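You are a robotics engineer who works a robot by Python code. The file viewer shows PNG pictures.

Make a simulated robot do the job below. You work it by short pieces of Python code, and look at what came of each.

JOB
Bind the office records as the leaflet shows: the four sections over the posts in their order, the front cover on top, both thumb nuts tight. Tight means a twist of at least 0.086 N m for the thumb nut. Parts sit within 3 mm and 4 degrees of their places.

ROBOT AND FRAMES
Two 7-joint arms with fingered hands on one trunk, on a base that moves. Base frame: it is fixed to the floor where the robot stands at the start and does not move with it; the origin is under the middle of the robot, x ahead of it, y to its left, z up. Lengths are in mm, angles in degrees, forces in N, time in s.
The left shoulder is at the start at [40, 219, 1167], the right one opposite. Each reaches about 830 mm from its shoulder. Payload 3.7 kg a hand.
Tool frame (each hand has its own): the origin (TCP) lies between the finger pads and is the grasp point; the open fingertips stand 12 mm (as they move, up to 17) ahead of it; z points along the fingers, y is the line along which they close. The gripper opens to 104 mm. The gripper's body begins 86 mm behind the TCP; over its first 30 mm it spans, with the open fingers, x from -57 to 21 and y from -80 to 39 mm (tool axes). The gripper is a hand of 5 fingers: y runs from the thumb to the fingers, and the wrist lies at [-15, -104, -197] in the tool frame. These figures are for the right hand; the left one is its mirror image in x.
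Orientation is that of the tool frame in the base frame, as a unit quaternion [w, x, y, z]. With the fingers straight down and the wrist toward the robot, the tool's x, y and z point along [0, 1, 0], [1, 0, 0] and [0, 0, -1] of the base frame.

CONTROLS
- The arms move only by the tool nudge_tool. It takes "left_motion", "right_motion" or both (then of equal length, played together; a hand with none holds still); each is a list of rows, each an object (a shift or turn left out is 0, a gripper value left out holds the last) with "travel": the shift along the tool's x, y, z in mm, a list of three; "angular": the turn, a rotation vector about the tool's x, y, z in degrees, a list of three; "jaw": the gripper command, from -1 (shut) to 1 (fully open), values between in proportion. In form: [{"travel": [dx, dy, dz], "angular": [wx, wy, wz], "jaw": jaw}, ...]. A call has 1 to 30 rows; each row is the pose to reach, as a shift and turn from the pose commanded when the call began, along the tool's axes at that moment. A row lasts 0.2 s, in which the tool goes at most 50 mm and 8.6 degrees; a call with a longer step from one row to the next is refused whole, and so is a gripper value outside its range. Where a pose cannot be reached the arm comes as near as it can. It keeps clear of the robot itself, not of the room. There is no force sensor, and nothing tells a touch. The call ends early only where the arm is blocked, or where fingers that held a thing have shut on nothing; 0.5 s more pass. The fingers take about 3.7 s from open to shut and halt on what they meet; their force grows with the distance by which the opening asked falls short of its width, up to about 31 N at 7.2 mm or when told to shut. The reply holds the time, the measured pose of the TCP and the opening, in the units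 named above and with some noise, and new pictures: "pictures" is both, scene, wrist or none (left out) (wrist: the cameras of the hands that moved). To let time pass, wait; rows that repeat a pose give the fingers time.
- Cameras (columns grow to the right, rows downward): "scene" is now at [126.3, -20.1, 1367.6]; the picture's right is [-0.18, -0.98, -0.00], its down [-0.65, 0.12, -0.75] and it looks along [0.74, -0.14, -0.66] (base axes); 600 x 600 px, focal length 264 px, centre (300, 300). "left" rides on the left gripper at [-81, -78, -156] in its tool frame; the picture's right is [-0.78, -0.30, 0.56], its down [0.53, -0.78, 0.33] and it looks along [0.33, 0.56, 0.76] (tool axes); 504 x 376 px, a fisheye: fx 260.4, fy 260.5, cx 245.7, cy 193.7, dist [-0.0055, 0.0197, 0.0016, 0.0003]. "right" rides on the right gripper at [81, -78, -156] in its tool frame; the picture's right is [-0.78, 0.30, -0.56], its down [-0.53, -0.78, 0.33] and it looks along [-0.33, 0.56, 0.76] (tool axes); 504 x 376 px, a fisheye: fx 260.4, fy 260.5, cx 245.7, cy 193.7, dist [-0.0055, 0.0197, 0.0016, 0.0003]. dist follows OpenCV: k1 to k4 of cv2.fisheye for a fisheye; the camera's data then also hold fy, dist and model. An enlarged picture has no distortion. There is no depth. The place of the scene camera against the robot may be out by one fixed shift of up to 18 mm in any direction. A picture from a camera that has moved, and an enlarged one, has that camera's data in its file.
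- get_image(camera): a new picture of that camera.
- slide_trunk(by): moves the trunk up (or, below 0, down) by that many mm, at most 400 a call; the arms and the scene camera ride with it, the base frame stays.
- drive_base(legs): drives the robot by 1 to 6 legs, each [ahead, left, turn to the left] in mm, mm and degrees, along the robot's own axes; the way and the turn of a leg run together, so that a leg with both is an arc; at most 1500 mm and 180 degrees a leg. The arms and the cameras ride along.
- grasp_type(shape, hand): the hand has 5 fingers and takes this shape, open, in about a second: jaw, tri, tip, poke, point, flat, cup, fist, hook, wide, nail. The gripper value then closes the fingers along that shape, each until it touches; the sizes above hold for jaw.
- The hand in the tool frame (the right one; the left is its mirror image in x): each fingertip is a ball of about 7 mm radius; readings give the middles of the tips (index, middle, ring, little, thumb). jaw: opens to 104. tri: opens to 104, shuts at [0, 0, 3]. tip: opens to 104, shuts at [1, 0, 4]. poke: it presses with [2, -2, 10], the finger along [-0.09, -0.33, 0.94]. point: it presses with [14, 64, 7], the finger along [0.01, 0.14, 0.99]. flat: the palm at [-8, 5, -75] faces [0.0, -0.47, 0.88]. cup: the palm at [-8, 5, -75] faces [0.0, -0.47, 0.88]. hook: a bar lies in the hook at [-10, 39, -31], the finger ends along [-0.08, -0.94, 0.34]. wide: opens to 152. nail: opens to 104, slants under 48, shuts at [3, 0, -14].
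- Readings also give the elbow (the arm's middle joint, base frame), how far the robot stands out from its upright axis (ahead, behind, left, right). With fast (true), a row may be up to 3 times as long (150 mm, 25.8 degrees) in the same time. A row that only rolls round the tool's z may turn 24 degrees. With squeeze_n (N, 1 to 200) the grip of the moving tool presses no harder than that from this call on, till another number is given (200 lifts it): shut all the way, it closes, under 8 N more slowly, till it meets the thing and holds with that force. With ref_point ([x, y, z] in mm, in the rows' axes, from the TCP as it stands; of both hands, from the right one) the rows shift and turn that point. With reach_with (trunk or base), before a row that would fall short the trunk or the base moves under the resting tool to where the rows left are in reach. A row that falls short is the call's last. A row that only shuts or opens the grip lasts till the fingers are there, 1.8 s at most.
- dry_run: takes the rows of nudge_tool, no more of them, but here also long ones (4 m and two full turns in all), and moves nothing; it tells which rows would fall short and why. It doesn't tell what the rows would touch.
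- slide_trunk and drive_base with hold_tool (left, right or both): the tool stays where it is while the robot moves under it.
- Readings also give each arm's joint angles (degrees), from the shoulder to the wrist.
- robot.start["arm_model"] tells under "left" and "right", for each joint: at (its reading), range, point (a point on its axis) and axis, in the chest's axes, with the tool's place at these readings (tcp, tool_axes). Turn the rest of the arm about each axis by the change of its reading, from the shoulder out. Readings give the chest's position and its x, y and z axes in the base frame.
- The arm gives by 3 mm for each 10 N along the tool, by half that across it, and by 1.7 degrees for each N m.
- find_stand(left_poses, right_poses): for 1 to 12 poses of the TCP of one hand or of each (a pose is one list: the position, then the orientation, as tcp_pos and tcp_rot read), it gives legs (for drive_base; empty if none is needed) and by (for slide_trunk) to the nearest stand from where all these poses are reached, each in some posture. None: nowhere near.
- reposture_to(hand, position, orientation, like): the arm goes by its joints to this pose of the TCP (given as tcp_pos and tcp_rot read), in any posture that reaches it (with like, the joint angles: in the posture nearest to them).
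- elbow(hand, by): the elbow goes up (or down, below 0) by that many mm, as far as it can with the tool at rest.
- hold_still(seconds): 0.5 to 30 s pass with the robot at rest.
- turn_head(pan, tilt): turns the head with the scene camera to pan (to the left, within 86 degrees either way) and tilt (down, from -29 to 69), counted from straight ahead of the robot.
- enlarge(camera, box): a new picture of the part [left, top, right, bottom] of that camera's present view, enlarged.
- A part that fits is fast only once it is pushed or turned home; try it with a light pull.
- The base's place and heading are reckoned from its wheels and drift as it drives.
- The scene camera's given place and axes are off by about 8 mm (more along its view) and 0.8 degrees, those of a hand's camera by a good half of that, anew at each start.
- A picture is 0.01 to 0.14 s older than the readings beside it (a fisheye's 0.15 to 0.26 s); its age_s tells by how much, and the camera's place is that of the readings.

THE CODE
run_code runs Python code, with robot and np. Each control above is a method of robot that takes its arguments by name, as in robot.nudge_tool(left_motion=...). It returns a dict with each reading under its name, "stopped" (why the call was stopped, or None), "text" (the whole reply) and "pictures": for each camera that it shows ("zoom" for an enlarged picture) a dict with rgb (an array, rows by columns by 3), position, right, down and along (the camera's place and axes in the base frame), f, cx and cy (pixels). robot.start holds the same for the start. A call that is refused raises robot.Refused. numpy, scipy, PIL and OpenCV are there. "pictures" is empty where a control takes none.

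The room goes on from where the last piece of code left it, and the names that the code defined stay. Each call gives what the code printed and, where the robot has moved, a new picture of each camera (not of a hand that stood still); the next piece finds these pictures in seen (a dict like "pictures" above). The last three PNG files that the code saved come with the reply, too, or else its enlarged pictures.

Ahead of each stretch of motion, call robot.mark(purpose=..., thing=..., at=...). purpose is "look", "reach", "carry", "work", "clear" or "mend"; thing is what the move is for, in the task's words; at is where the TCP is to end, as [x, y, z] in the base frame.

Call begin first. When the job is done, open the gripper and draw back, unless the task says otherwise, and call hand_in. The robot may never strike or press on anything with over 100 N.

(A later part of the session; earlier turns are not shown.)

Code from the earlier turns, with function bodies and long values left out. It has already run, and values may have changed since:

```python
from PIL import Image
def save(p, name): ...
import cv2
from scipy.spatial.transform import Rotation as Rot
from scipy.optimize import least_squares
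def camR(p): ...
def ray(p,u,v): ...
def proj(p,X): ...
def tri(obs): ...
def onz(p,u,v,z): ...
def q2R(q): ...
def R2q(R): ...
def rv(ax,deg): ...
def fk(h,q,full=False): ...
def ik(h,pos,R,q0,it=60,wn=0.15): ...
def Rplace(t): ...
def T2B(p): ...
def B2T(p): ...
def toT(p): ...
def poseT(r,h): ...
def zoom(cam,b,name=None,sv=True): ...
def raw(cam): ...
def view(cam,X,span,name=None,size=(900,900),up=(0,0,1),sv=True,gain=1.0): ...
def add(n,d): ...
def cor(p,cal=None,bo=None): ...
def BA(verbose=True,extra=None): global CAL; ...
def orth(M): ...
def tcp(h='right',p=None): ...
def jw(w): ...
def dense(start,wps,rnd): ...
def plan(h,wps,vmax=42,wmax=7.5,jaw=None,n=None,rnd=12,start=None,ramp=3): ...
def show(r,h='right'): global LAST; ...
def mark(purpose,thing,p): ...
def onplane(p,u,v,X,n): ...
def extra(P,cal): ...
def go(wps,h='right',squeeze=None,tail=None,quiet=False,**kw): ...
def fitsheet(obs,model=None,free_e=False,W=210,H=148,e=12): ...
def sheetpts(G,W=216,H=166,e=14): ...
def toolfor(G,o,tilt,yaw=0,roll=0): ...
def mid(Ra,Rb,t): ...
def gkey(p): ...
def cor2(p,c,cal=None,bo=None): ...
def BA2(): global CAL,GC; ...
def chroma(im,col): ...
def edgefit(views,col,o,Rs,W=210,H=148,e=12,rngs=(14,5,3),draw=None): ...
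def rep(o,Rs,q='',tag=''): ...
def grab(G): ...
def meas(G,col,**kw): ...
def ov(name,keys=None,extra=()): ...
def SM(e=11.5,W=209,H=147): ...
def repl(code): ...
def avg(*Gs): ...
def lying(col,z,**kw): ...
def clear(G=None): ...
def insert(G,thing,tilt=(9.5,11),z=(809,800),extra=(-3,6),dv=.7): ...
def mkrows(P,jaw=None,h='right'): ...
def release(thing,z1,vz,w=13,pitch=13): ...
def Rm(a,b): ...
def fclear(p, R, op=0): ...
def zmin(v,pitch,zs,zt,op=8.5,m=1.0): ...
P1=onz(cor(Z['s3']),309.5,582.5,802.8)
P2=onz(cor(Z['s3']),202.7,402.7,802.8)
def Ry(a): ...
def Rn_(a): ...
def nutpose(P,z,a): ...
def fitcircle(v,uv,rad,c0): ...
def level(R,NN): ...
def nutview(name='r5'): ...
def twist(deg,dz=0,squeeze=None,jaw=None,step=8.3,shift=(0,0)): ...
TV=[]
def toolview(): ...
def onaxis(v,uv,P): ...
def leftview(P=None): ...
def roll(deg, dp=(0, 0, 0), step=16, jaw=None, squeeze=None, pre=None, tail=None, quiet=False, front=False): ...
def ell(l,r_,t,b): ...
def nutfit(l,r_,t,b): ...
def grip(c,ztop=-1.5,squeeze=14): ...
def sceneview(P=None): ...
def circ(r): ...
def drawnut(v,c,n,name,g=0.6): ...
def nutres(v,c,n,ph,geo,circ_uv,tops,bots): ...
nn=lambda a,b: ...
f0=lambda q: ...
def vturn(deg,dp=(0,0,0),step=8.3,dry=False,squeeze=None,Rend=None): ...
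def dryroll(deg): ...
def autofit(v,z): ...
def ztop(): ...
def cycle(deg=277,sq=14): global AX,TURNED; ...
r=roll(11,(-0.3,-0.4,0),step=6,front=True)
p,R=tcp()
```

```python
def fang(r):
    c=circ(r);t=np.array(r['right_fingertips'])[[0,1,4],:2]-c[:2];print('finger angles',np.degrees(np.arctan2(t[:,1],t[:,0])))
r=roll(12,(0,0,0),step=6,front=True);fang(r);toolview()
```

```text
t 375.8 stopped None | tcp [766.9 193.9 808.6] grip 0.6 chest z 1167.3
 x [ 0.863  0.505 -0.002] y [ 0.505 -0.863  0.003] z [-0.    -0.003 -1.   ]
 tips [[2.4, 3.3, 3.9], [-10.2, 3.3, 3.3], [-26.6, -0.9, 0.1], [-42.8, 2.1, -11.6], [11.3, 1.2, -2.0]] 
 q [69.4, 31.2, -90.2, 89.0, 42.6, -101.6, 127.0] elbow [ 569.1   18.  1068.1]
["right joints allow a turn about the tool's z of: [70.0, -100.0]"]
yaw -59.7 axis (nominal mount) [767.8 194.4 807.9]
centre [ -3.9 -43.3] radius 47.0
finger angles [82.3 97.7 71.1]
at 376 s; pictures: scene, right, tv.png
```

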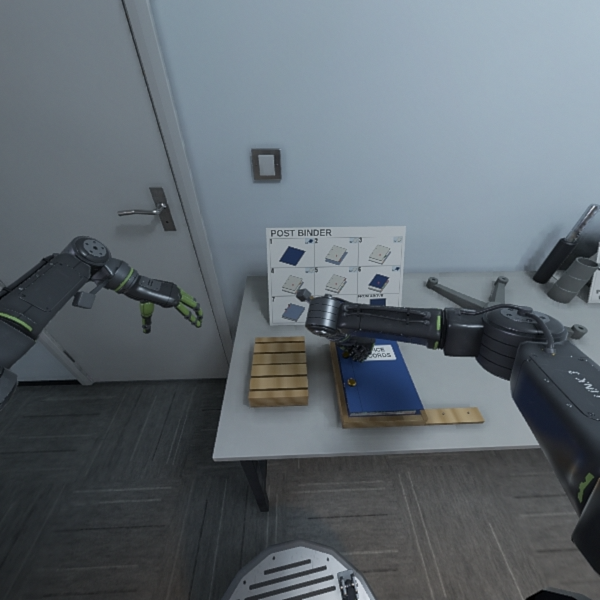

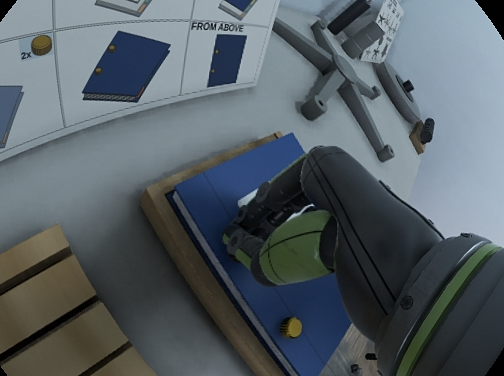

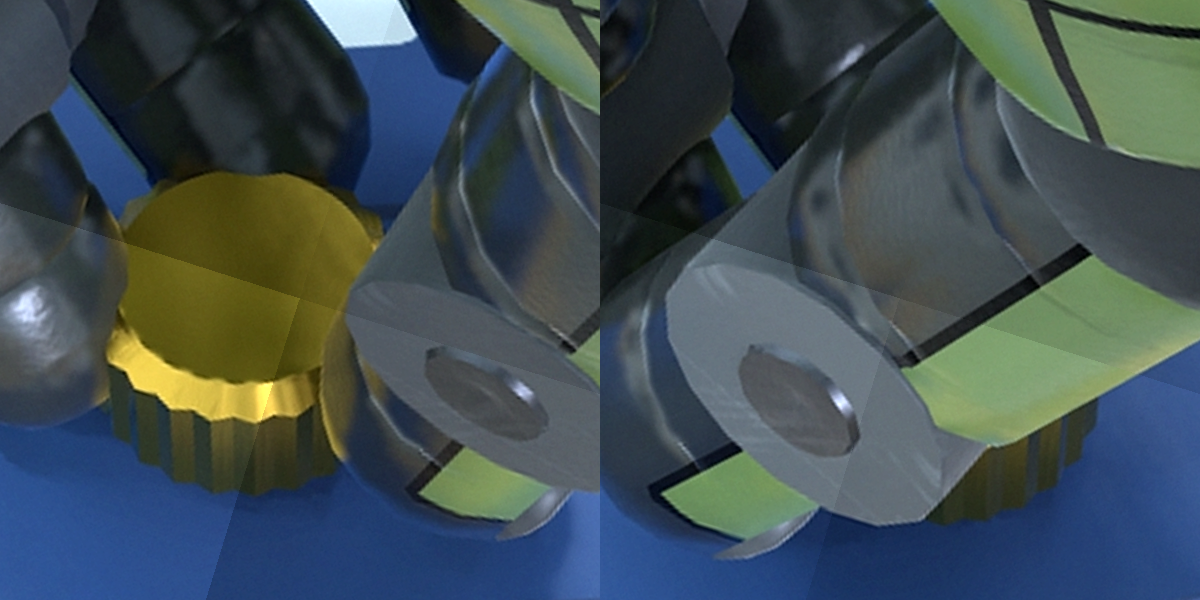

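```python
def tiles(cam='right'):
    p0=raw(cam);U,_,Vt=np.linalg.svd(camR(p0));R0=U@Vt;out=[]
    for l in range(20,400,90):
        for t in range(5,290,92):
            try: z=zoom(cam,[l,t,l+90,t+90])
            except robot.Refused: continue
            z=dict(z)
            for k,i in zip(['right','down','along'],range(3)): z[k]=R0[:,i]
            z['position']=p0['position'];z['box']=(l,t);out.append(z)
    return {'t':out,'tcp':tcp(),'R0':R0,'o':p0['position'],'raw':p0}
TA=tiles();print(len(TA['t']),TA['t'][0]['rgb'].shape,TA['t'][0]['f'],TA['t'][0]['cx'])
mark('clear','second thumb nut',[763,200,808])
r=robot.nudge_tool(right_motion=[{'jaw':jw(32)}]);show(r)
TB=tiles();toolview()
```

```text
20 (504, 504, 3) 556.6 841.3
t 377.3 stopped None | tcp [762.1 196.6 809. ] grip 31.9 chest z 1166.9
 x [ 0.861  0.509 -0.004] y [ 0.509 -0.861 -0.005] z [-0.006  0.002 -1.   ]
 tips [[5.8, 21.6, 3.6], [-11.1, 22.9, 3.7], [-26.8, 23.2, 0.4], [-43.4, 26.3, -11.7], [0.2, -24.8, 2.9]] 
 q [69.4, 31.1, -90.2, 89.2, 43.0, -101.8, 126.9] elbow [ 569.2   17.6 1068.5]
["right joints allow a turn about the tool's z of: [70.0, -100.0]"]
at 377 s; pictures: scene, right, tv.png
```

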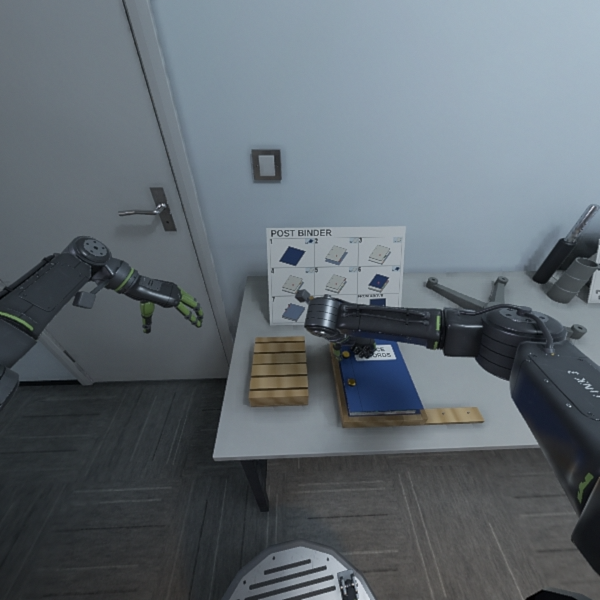

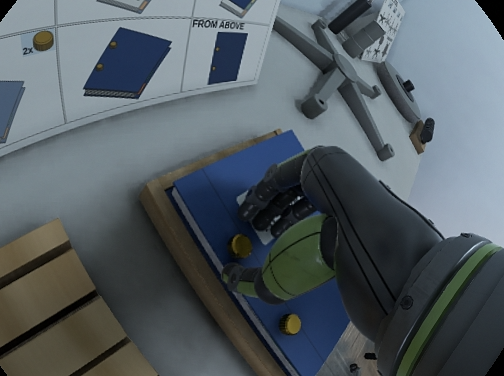

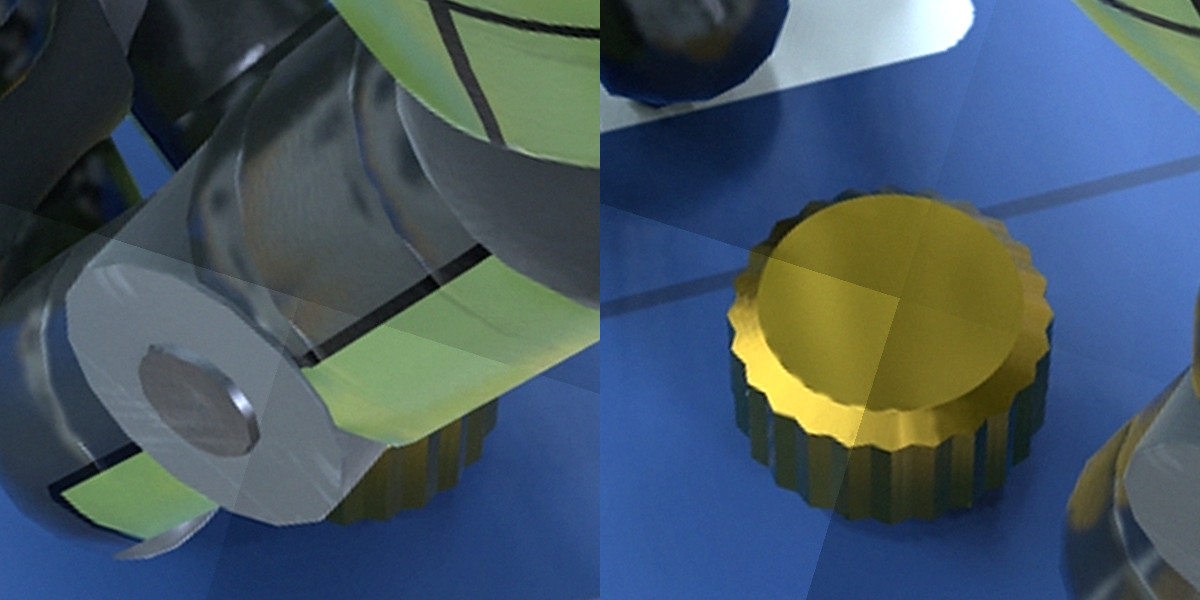

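```python
HM=np.zeros((376,504),'u1');cv2.fillPoly(HM,[np.array([(215,225),(232,195),(265,160),(305,138),(350,140),(440,225),(504,225),(504,376),(365,376),(365,335),(325,295),(275,312),(215,292)])],1)
def scenehit(o,d):
    best=None
    for z,lo,hi in [(797,(616,50),(826,212)),(786,(661,300),(843,441))]:
        if d[2]<0:
            X=o+d*(z-o[2])/d[2]
            if (X[:2]>lo).all() and (X[:2]<hi).all(): return X,('cover' if z==797 else 'rack')
    n=np.array([288,0,-100.]);n/=np.linalg.norm(n)
    if d@n>0:
        X=o+d*((np.array([940,0,742])-o)@n)/(d@n)
        if 745<X[2]<1025 and -10<X[1]<390: return X,'leaf'
    if d[2]<0:
        X=o+d*(750-o[2])/d[2]
        if 550<X[0]<1150 and -900<X[1]<510: return X,'table'
        X=o+d*min((0-o[2])/d[2],2500);return X,'floor'
    return o+2500*d,'far'
def posediff(A,B):
    X=[];UV=[];K=[];lab=[]
    for a,b in zip(A['t'],B['t']):
        ga,gb=[cv2.GaussianBlur(cv2.cvtColor(z['rgb'],cv2.COLOR_RGB2GRAY),(0,0),1.2) for z in (a,b)]
        pts=cv2.goodFeaturesToTrack(ga,40,0.08,18,blockSize=9)
        if pts is None: continue
        ev=cv2.cornerMinEigenVal(ga,9);pts=np.array([q for q in pts if ev[int(q[0,1]),int(q[0,0])]>4e-5 and (q>25).all() and (q<479).all()],'f4')
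        if not len(pts): continue
        q,st,_=cv2.calcOpticalFlowPyrLK(ga,gb,pts,None,winSize=(31,31),maxLevel=3)
        for u,w,s_ in zip(pts[:,0],q[:,0],st[:,0]):
            o,d=ray(a,*(u+.5));d=d/np.linalg.norm(d);px=proj(A['raw'],(o+300*d)[None])[0]
            if not s_ or not(0<=px[0]<504 and 0<=px[1]<376) or HM[int(px[1]),int(px[0])]: continue
            P,l=scenehit(o,d);X.append(P);lab.append(l);UV.append([(w[0]+.5-b['cx'])/b['f'],(w[1]+.5-b['cy'])/b['f'],1])
    X=np.array(X);D=np.array(UV);D/=np.linalg.norm(D,axis=1)[:,None];lab=np.array(lab);p=A['tcp'][0]
    def res(x):
        dR=Rot.from_rotvec(np.radians(x[3:])).as_matrix();o=p+x[:3]+dR@(A['o']-p);Y=(X-o)@(dR@A['R0']);Y/=np.linalg.norm(Y,axis=1)[:,None]
        return np.degrees(Y-D).ravel()
    s=least_squares(res,np.zeros(6));s=least_squares(res,s.x,loss='cauchy',f_scale=0.02)
    with np.printoptions(precision=3): print('shift',s.x[:3],'turn',s.x[3:],'med res',np.median(np.abs(s.fun)).round(3),{k:int((lab==k).sum()) for k in set(lab)})
    with np.printoptions(precision=3): print('readings',B['tcp'][0]-p,np.degrees(Rot.from_matrix(B['tcp'][1]@A['tcp'][1].T).as_rotvec()))
    return s.x
x=posediff(TA,TB)
```

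```text
shift [-2.688  1.527 -0.349] turn [0.074 0.354 0.093] med res 0.007 {np.str_('rack'): 3, np.str_('cover'): 10, np.str_('far'): 4, np.str_('table'): 46, np.str_('leaf'): 58, np.str_('floor'): 59}
readings [-4.768  2.679  0.48 ] [0.316 0.313 0.304]
at 377 s; pictures: none, as the robot has not moved
```

```python
p,R=tcp()
tA=np.array([684.0,199.6,809.3])
mark('reach','near thumb nut',tA)
wps=[(p+[0,0,22],R),(np.array([722,199,835]),Ry(-15)),(tA+[0,0,20],Ry(30)),(tA,Ry(30))]
rows=plan('right',wps,vmax=16,wmax=8.2,rnd=8,jaw=jw(36));print(len(rows));print(plan.last[0])
d=robot.dry_run(right_motion=rows)['text'];print(d);assert d.startswith('every')
r=robot.nudge_tool(right_motion=rows);show(r)
r=robot.hold_still(seconds=0.5);show(r)
toolview()
```

```text
16
[[762.1 196.6 814. ]
 [762.  196.6 824. ]
 [756.9 196.9 831.6]
 [750.  197.3 832.2]
 [743.  197.8 832.9]
 [736.1 198.2 833.6]
 [729.1 198.6 834.3]
 [722.2 199.  834.9]
 [715.7 199.1 834.1]
 [709.2 199.2 833.1]
 [702.7 199.3 832.1]
 [696.2 199.4 831.1]
 [689.7 199.5 830.2]
 [684.3 199.6 824.3]
 [684.  199.6 814.3]
 [684.  199.6 809.3]]
every row is in reach
right fingertips at the last pose, as now bent (base frame): [[720.0, -146.0, 803.0], [721.0, -163.0, 803.0], [722.0, -179.0, 807.0], [725.0, -195.0, 819.0], [673.0, -154.0, 804.0]]
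t 381.0 stopped None | tcp [685.1 198.3 808.1] grip 35.7 chest z 1166.8
 x [-0.504  0.864 -0.005] y [0.864 0.504 0.001] z [ 0.003 -0.004 -1.   ]
 tips [[7.2, 25.6, 3.9], [-12.0, 25.1, 3.6], [-25.8, 25.1, -0.6], [-42.8, 28.1, -11.6], [-0.5, -25.6, 2.7]] 
 q [76.1, 60.6, -106.5, 117.6, 35.3, -43.7, 59.6] elbow [ 488.9 -114.5 1118.7]
["right joints allow a turn about the tool's z of: [130.0, -20.0]"]
t 381.5 stopped None | tcp [685.  198.2 808.1] grip 35.7 chest z 1166.8
 x [-0.504  0.864 -0.005] y [ 0.864  0.504 -0.   ] z [ 0.002 -0.004 -1.   ]
 tips [[7.2, 25.6, 3.9], [-12.0, 25.1, 3.6], [-25.8, 25.1, -0.6], [-42.8, 28.1, -11.6], [-0.5, -26.4, 3.2]] 
 q [76.1, 60.6, -106.5, 117.6, 35.4, -43.7, 59.5] elbow [ 488.9 -114.5 1118.7]
at 382 s; pictures: scene, right, tv.png
```

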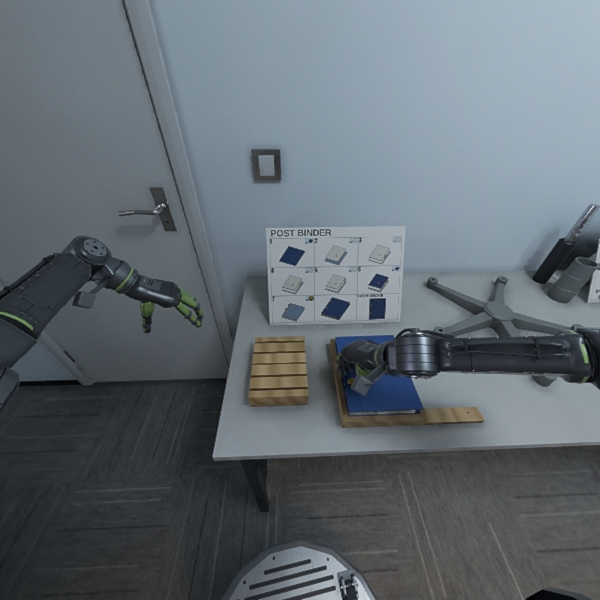

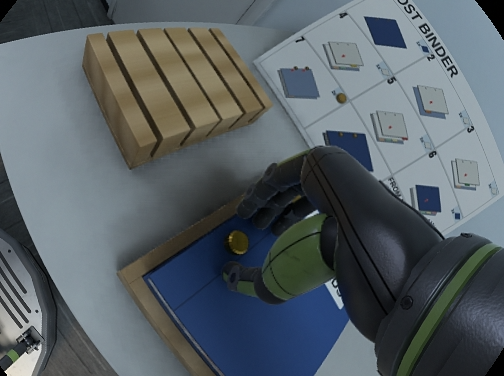

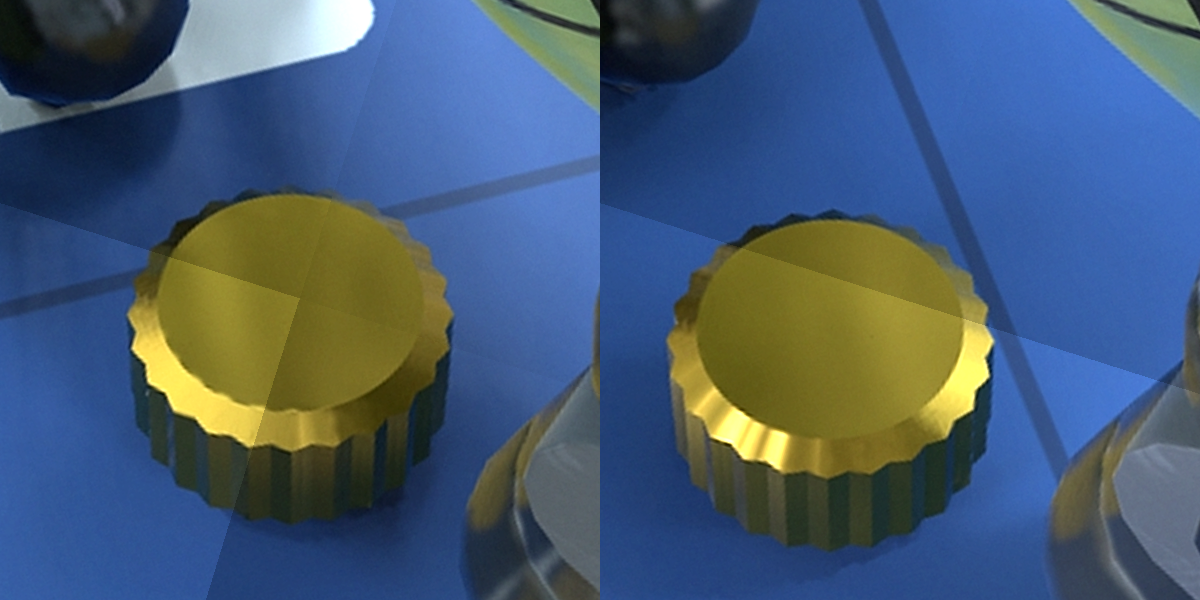

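```python
c=nutfit(97,364,220,439)
p,R=tcp();c2=onz(cor(TV[-1]),230.5,329.5,809.2);print(c2,R.T@(c2-p))
mark('work','near thumb nut',[P1[0],P1[1],808])
NG=np.array([1.0,-1.8,0])
r=grip(c2,807.9-c2[2],17);fang(r);toolview()
```

```text
[680.  200.1 810.1] [ 4.1 -3.4 -2. ] tilt [-0.3 -0.7] 0.0
[680.4 200.  809.2] [ 3.8 -3.1 -1.1]
t 383.5 stopped None | tcp [682.3 200.6 808.6] grip 3.8 chest z 1166.8
 x [-0.505  0.863 -0.004] y [0.863 0.505 0.005] z [ 0.007 -0.001 -1.   ]
 tips [[5.0, 9.0, 5.0], [-10.8, 7.8, 4.2], [-27.1, 1.8, 0.4], [-42.5, 4.3, -12.0], [-0.5, -14.5, 3.1]] 
 q [75.7, 60.6, -106.3, 118.3, 34.5, -44.0, 60.3] elbow [ 491.6 -115.2 1120. ]
["right joints allow a turn about the tool's z of: [130.0, -20.0]"]
centre [-2.1 -1.7] radius 12.9
finger angles [ 56.4 132.3 -82.7]
at 384 s; pictures: scene, right, tv.png
```

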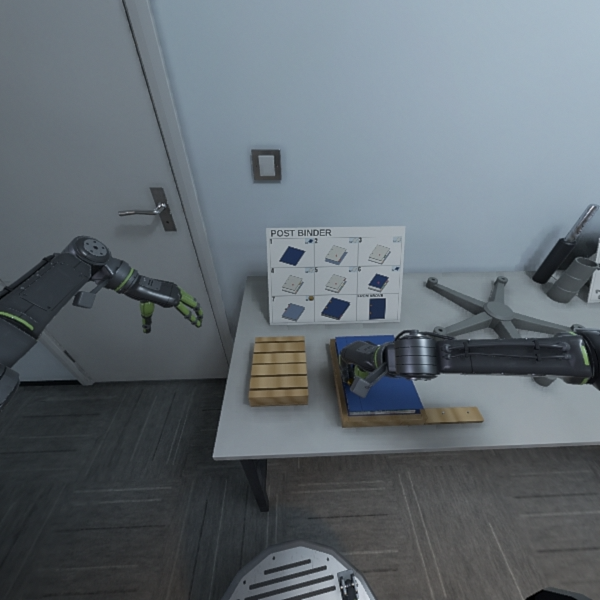

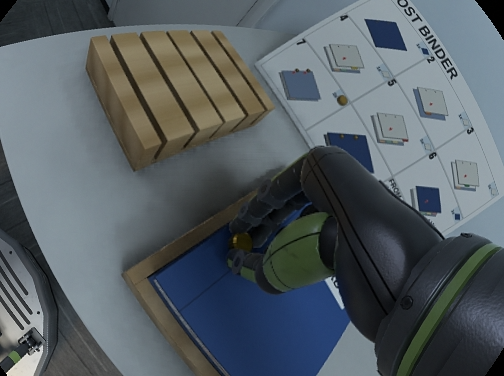

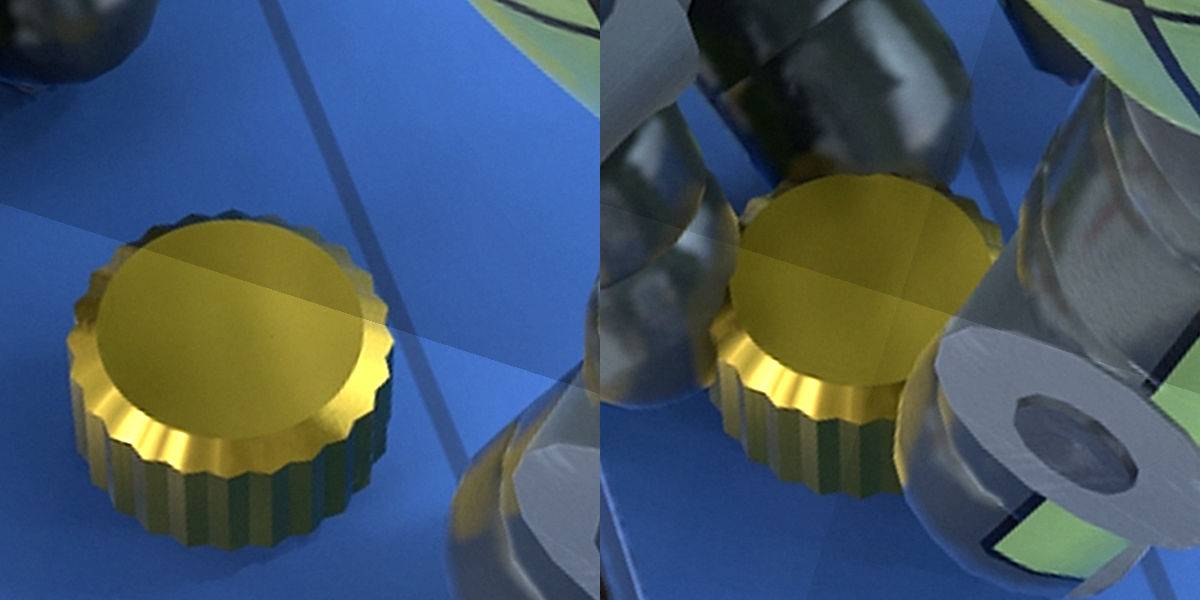

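```python
AX=np.array([-0.8,-1.7,0])
r=roll(23,(0.3,-1.2,-0.7),step=7,front=True,squeeze=20);fang(r);toolview()
```

```text
t 385.1 stopped None | tcp [684.1 202.5 808.4] grip 3.8 chest z 1167.2
 x [-0.134  0.991  0.002] y [0.991 0.134 0.007] z [ 0.007  0.003 -1.   ]
 tips [[2.0, 9.4, 5.6], [-10.8, 9.5, 3.9], [-27.1, 1.8, 0.4], [-42.5, 4.3, -12.0], [-4.4, -16.4, 2.8]] 
 q [71.1, 55.8, -101.8, 121.1, 26.3, -64.3, 85.6] elbow [ 505.4  -95.7 1102.5]
["right joints allow a turn about the tool's z of: [110.0, -50.0]"]
yaw 7.7 axis (nominal mount) [683.2 203.4 807.7]
centre [-4.5 -2.7] radius 13.7
finger angles [ 61.7 117.4 -89.6]
at 385 s; pictures: scene, right, tv.png
```

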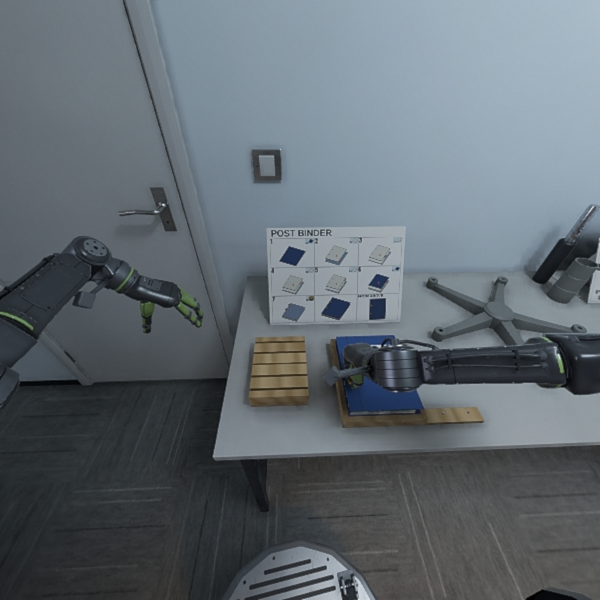

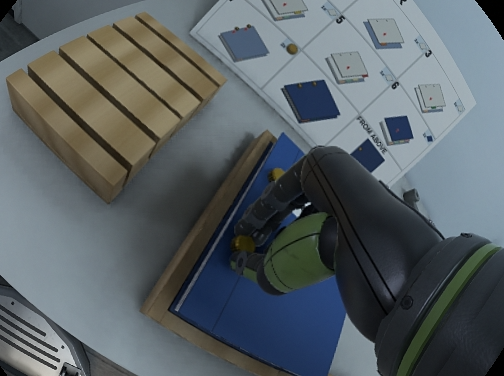

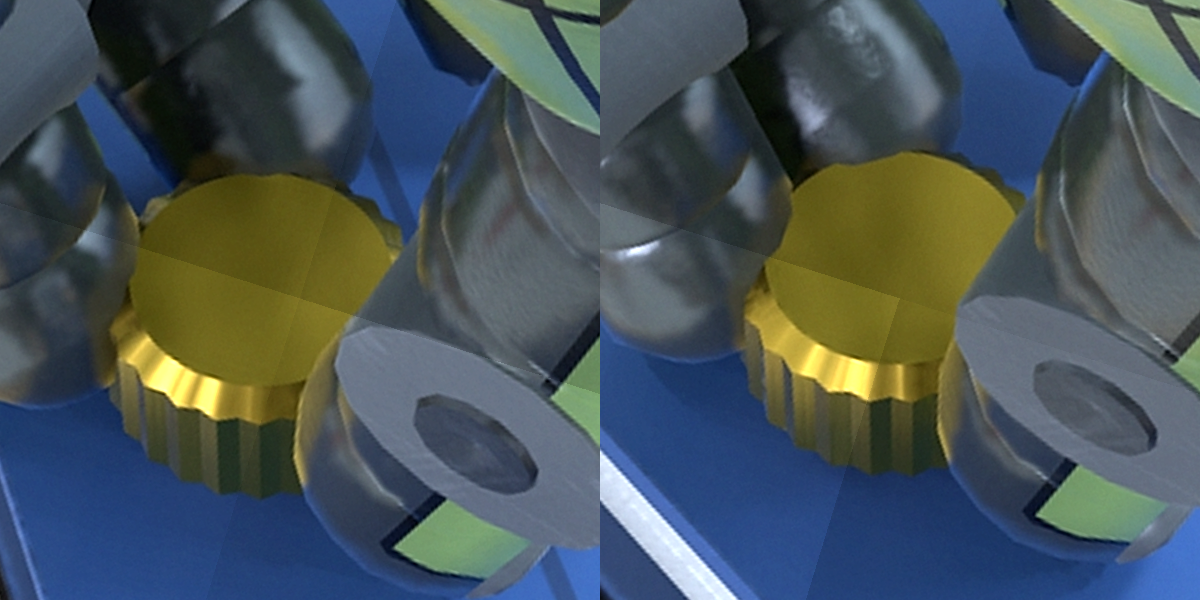

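```python
AX=np.array([-1.0,-1.8,0])
r=roll(12,(0,-2.6,-0.2),step=6);fang(r);toolview();TA=tiles()
```

```text
t 386.3 stopped None | tcp [683.4 200.8 807.7] grip 2.8 chest z 1166.2
 x [0.072 0.997 0.01 ] y [ 0.997 -0.073  0.004] z [ 0.005  0.009 -1.   ]
 tips [[2.0, 9.4, 5.6], [-11.2, 7.5, 3.0], [-27.1, 1.8, 0.4], [-42.5, 4.3, -12.0], [-1.8, -15.7, 3.2]] 
 q [68.9, 52.8, -99.3, 121.2, 25.9, -74.5, 95.8] elbow [ 514.2  -80.9 1092.2]
["right joints allow a turn about the tool's z of: [90.0, -60.0]"]
yaw -4.2 axis (nominal mount) [682.6 201.7 807. ]
centre [-3.  -2.7] radius 13.1
finger angles [ 67.5 128.9 -84.7]
at 386 s; pictures: scene, right, tv.png
```

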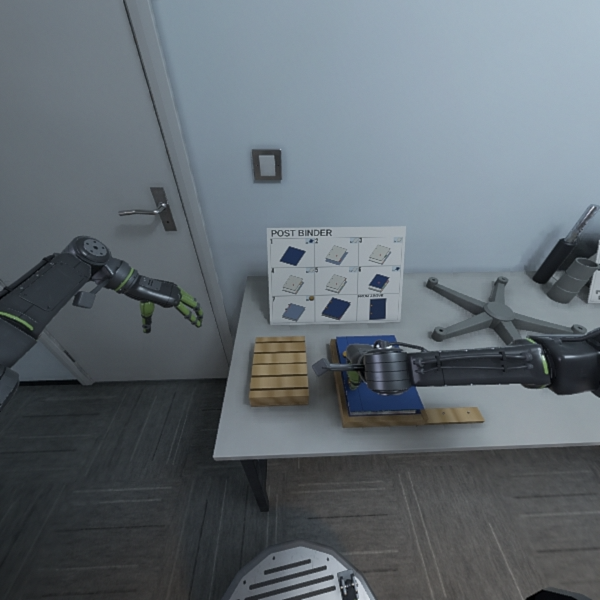

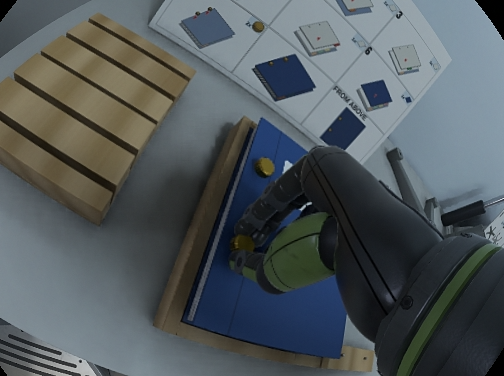

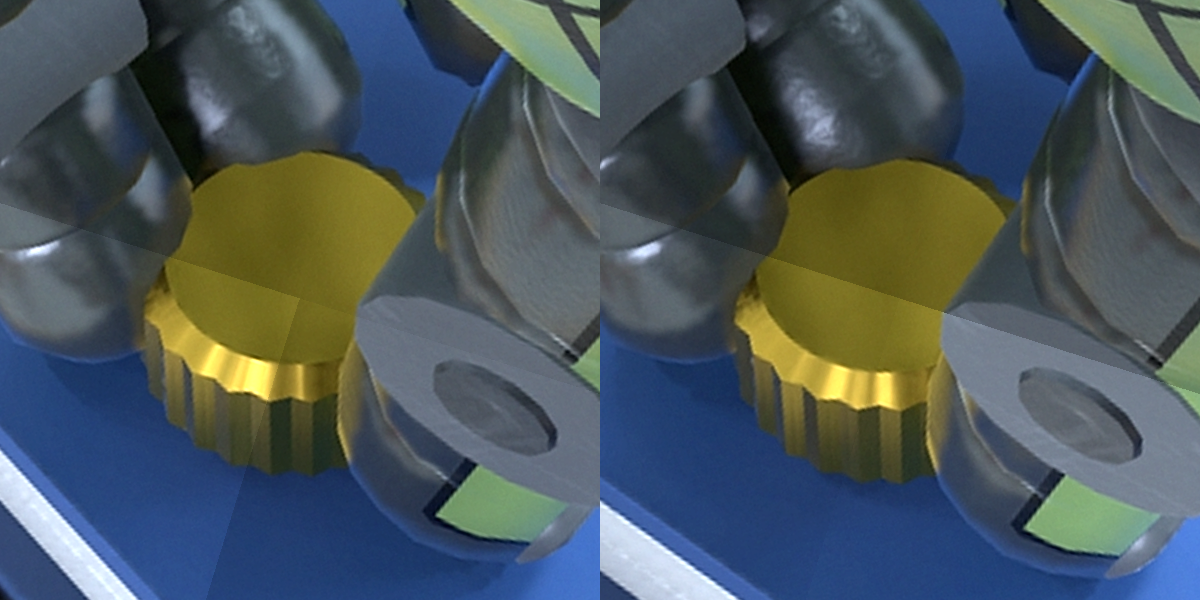

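```python
r=roll(7,(0,-0.8,0),step=5);fang(r);toolview();TA=tiles()
```

```text
t 387.3 stopped None | tcp [682.9 197.1 809.2] grip 2.3 chest z 1166.8
 x [0.199 0.98  0.006] y [ 0.98  -0.199  0.001] z [ 0.003  0.005 -1.   ]
 tips [[9.2, 7.6, 5.1], [-10.7, 6.5, 3.8], [-27.1, 1.8, 0.4], [-42.5, 4.3, -12.0], [-1.1, -15.5, 3.0]] 
 q [67.8, 50.8, -97.8, 120.6, 26.8, -80.7, 101.3] elbow [ 518.2  -76.6 1081.3]
["right joints allow a turn about the tool's z of: [90.0, -60.0]"]
yaw -11.5 axis (nominal mount) [682.2 198.  808.5]
centre [-0.2 -2. ] radius 13.5
finger angles [ 45.6 140.8 -93.6]
at 387 s; pictures: scene, right, tv.png
```

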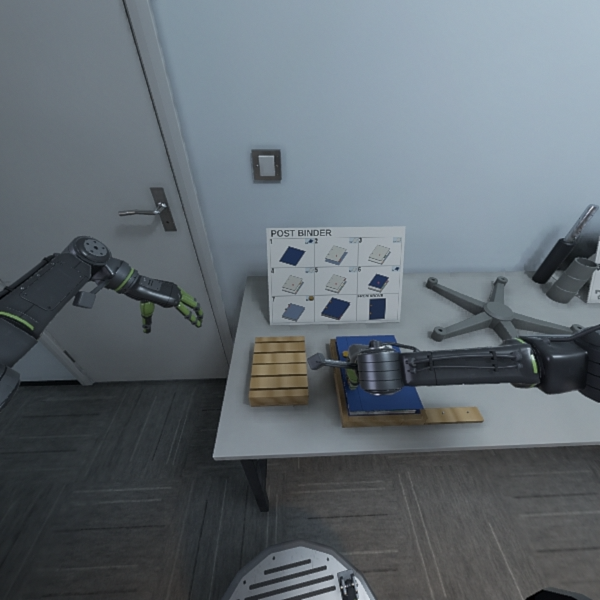

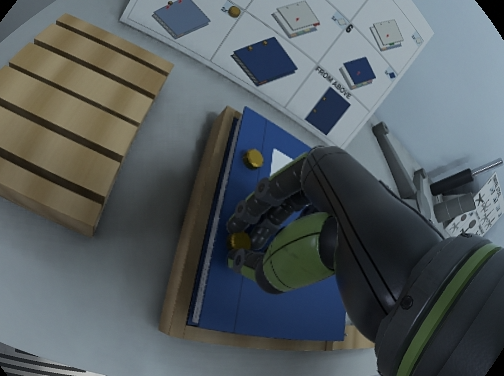

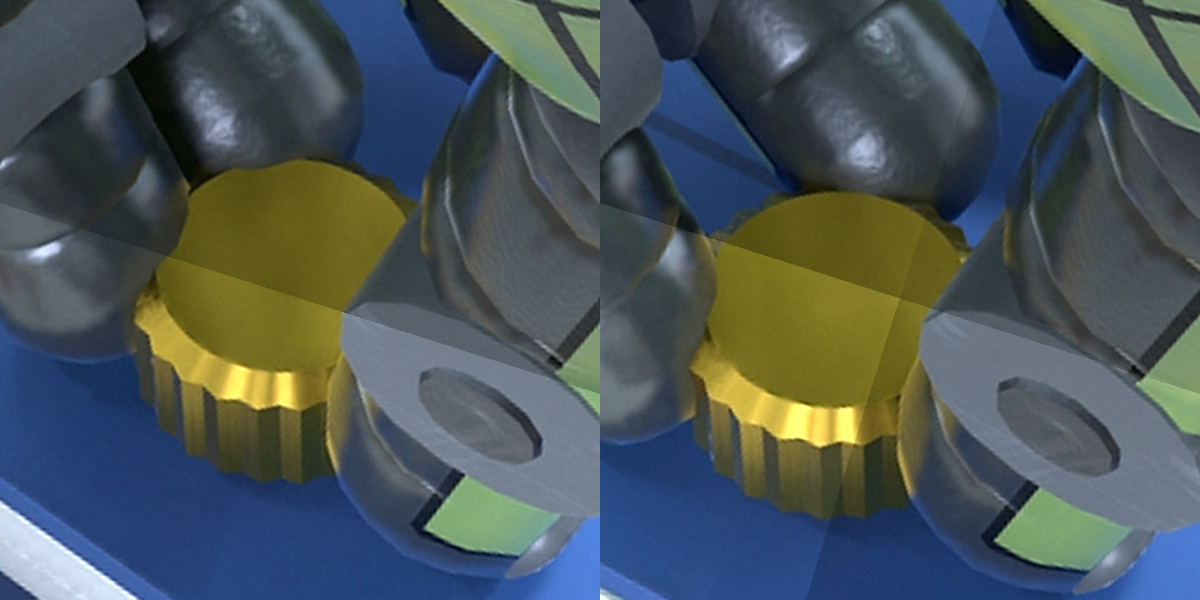

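```python
AX=np.array([0,-1.8,0])
r=roll(9,(0,0.3,-0.5),step=5);fang(r);toolview();TA=tiles()
```

```text
t 388.3 stopped None | tcp [681.9 198.8 808.6] grip 3.3 chest z 1166.5
 x [0.35  0.937 0.004] y [ 0.937 -0.35   0.003] z [ 0.005  0.003 -1.   ]
 tips [[9.9, 8.3, 4.2], [-10.6, 6.6, 2.7], [-27.1, 1.8, 0.4], [-42.5, 4.3, -12.0], [-2.2, -14.7, 2.7]] 
 q [67.7, 47.5, -97.2, 119.4, 28.6, -88.1, 109.1] elbow [ 526.2  -58.3 1077.4]
["right joints allow a turn about the tool's z of: [80.0, -70.0]"]
yaw -20.5 axis (nominal mount) [681.7 200.8 807.9]
centre [ 0.4 -1.4] radius 13.6
finger angles [  45.5  144.  -101. ]
at 388 s; pictures: scene, right, tv.png
```

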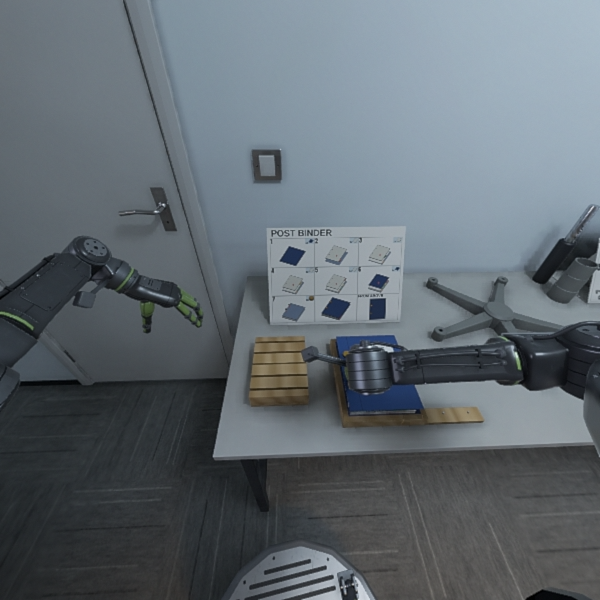

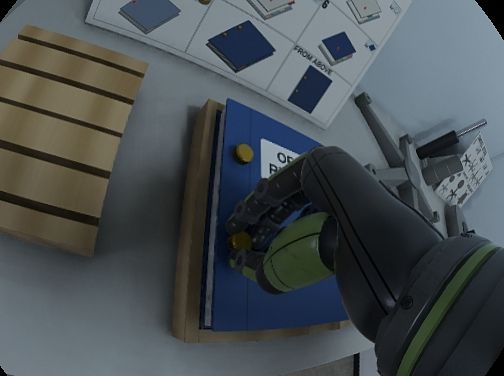

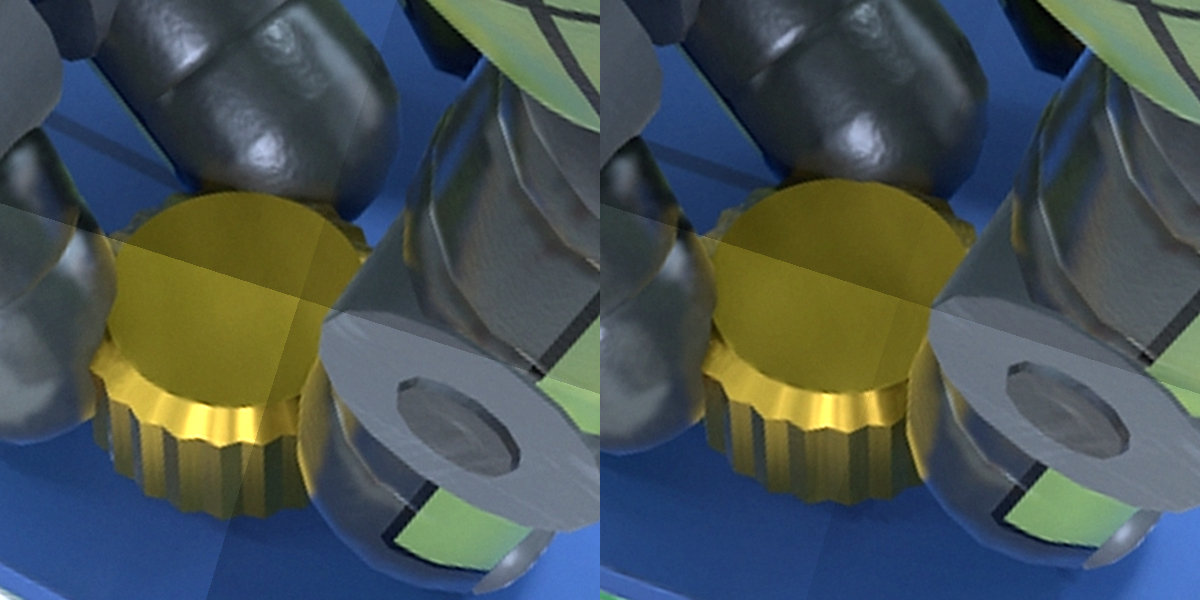

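```python
r=robot.hold_still(seconds=0.5);show(r);fang(r);TA2=tiles();toolview()
posediff(TA,TA2)
```

```text
t 388.8 stopped None | tcp [682.1 200.2 808.3] grip 3.4 chest z 1166.9
 x [0.347 0.938 0.005] y [ 0.938 -0.347  0.001] z [ 0.003  0.004 -1.   ]
 tips [[5.7, 9.0, 4.8], [-11.0, 7.5, 2.4], [-27.1, 1.8, 0.4], [-42.5, 4.3, -12.0], [-0.8, -15.7, 3.4]] 
 q [67.7, 47.4, -97.2, 119.4, 28.6, -87.9, 109.0] elbow [ 526.2  -58.3 1077.4]
centre [-1.7 -2.3] radius 13.5
finger angles [ 56.7 133.6 -86.1]
shift [ 0.095  0.511 -0.376] turn [ 0.093 -0.38  -1.058] med res 0.007 {np.str_('rack'): 9, np.str_('cover'): 3, np.str_('table'): 28, np.str_('leaf'): 61, np.str_('floor'): 47}
readings [ 0.265  1.41  -0.34 ] [0.09  0.099 0.166]
at 389 s; pictures: scene, tv.png
```

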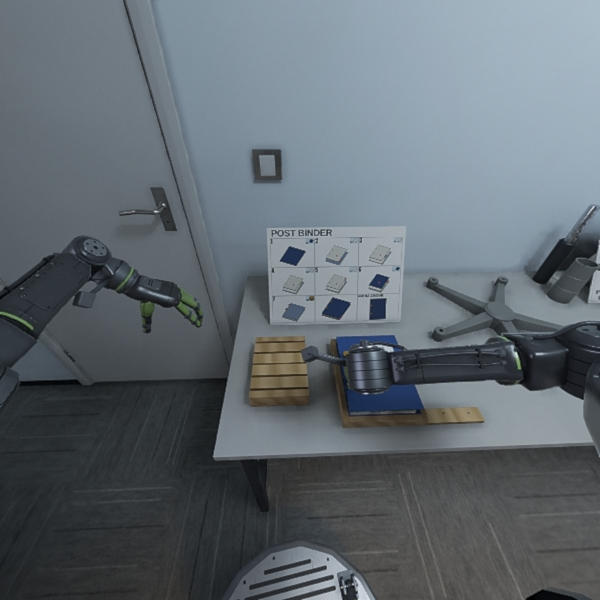

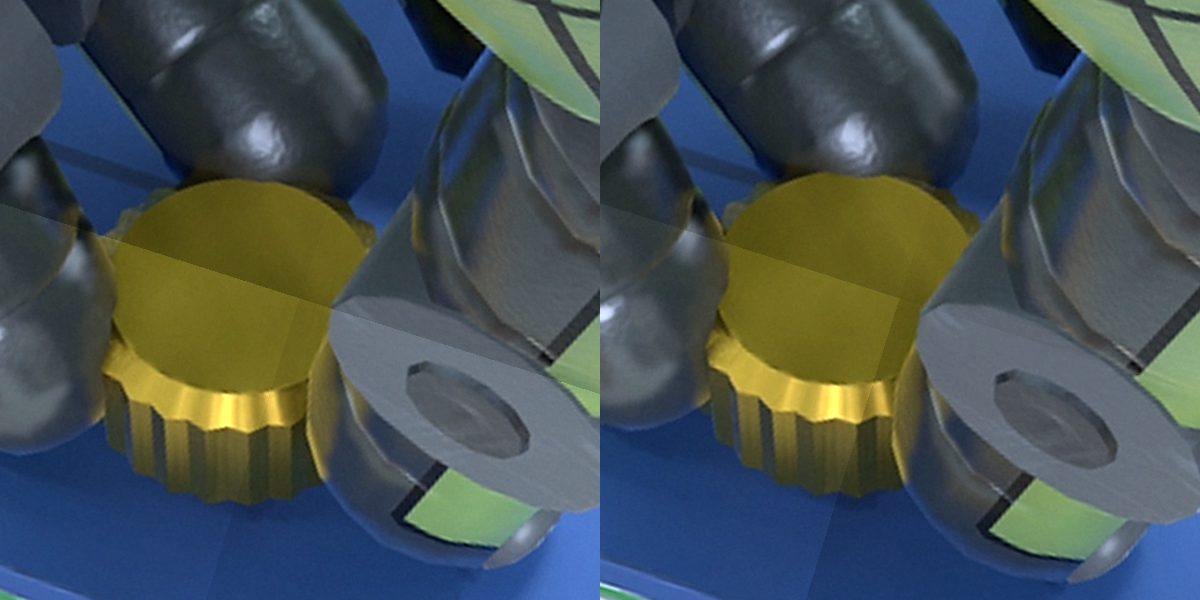

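```python
AX=np.array([-0.6,-1.9,0])
r=roll(19,(-0.3,-0.8,-0.3),step=7,squeeze=15);fang(r)
r=robot.hold_still(seconds=0.6);show(r);fang(r);TA2=tiles();toolview()
```

```text
t 390.3 stopped None | tcp [684.  198.6 807.1] grip 3.4 chest z 1167.0
 x [0.635 0.773 0.007] y [ 0.773 -0.635 -0.004] z [ 0.001  0.008 -1.   ]
 tips [[6.9, 8.1, 5.0], [-11.0, 7.5, 2.4], [-27.1, 1.8, 0.4], [-42.5, 4.3, -12.0], [-1.3, -16.4, 2.8]] 
 q [64.8, 41.5, -92.1, 114.6, 33.5, -101.1, 122.5] elbow [ 539.8  -31.8 1059.5]
["right joints allow a turn about the tool's z of: [60.0, -90.0]"]
yaw -39.4 axis (nominal mount) [684.  200.2 806.5]
centre [-1.7 -2.6] radius 13.8
finger angles [ 51.3 132.5 -88.3]
t 390.9 stopped None | tcp [684.  198.3 807.2] grip 3.4 chest z 1167.0
 x [0.636 0.772 0.006] y [ 0.772 -0.636 -0.003] z [ 0.001  0.007 -1.   ]
 tips [[6.9, 8.1, 5.0], [-11.5, 7.1, 2.5], [-27.1, 1.8, 0.4], [-42.5, 4.3, -12.0], [0.0, -16.0, 2.8]] 
 q [64.8, 41.4, -92.0, 114.5, 33.5, -101.2, 122.5] elbow [ 539.8  -31.8 1059.5]
centre [-1.8 -2.5] radius 13.7
finger angles [ 50.7 135.6 -82.6]
at 391 s; pictures: scene, right, tv.png
```

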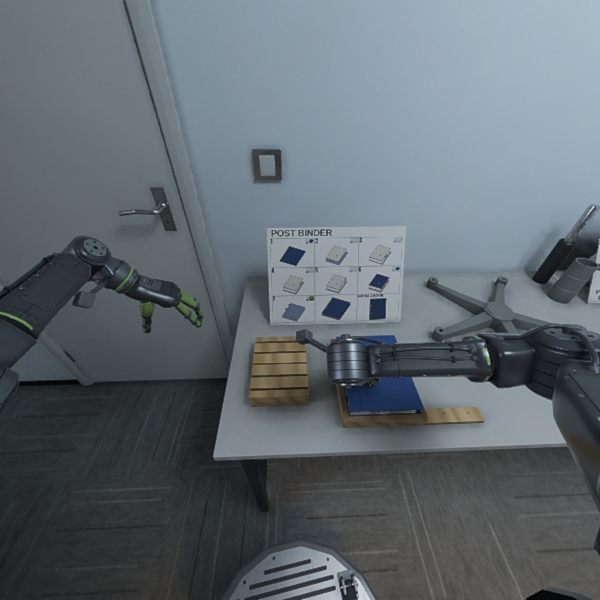

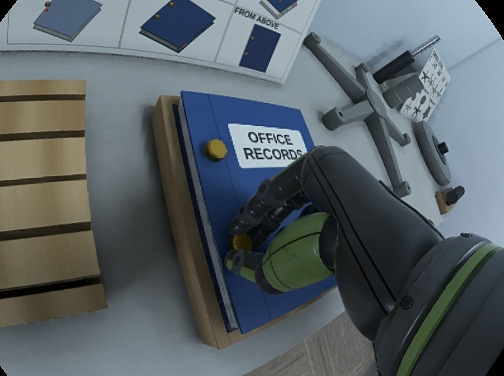

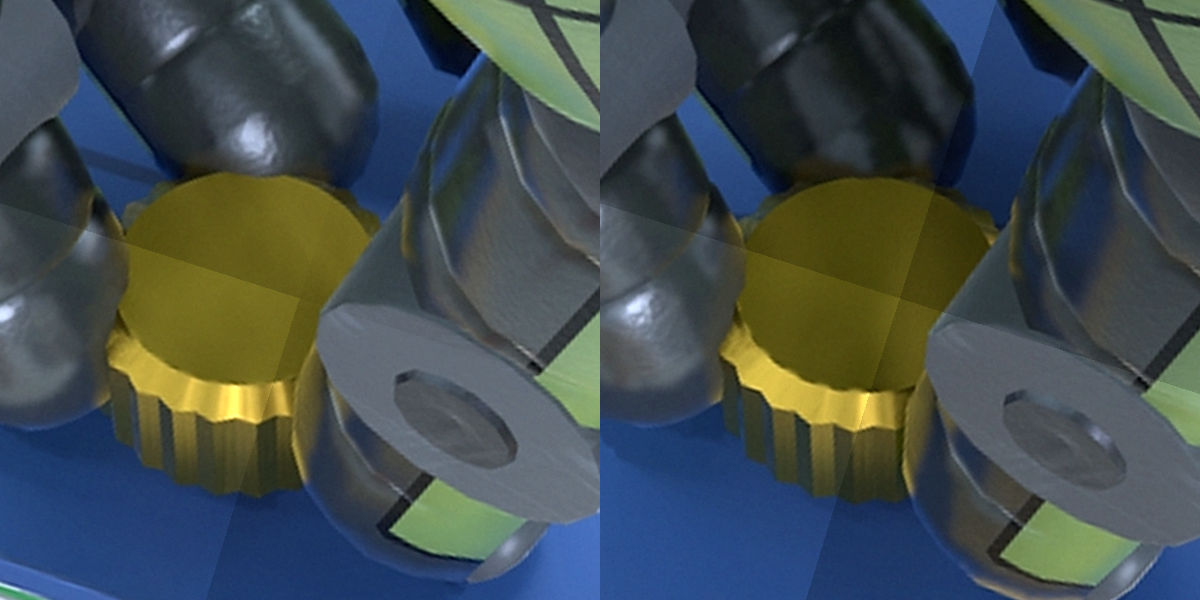

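```python
print(len(TV))
def topmap(v,cx,cy,z=809.0,N=240,rad=8.0):
    vc=cor(v);c=onz(vc,cx,cy,z);g=(np.arange(N)+.5)/N*2*rad-rad;uu,vv=np.meshgrid(g,-g)
    P=c+np.c_[uu.ravel(),vv.ravel(),np.zeros(N*N)];m=proj(vc,P)-.5
    im=cv2.remap(v['rgb'],m[:,0].reshape(N,N).astype('f4'),m[:,1].reshape(N,N).astype('f4'),cv2.INTER_LINEAR).astype(float)
    ok=(np.hypot(uu,vv)<6.9)&(im[...,0]>1.8*im[...,2]);ok=cv2.erode(cv2.morphologyEx(ok.astype('u1'),cv2.MORPH_CLOSE,np.ones((5,5),'u1')),np.ones((9,9),'u1')).astype(float)
    L=np.log(im[...,:2].sum(2)+1);G=lambda s:cv2.GaussianBlur(L*ok,(0,0),s)/(cv2.GaussianBlur(ok,(0,0),s)+1e-6)
    return (G(2.5)-G(10))*ok,ok
cs=[(230.5,329.5),(261,279),(296,257),(287,265),(235,299),(240,286),(248,277),(266,285)]
M=[topmap(v,*c_) for v,c_ in zip(TV[-8:],cs)]
Image.fromarray(np.clip(128+np.vstack([np.hstack([m[0] for m in M[:4]]),np.hstack([m[0] for m in M[4:]])])*5000,0,255).astype('u1')).resize((1440,720)).save('tex.png')
```

```text
94
at 391 s; pictures: tex.png
```

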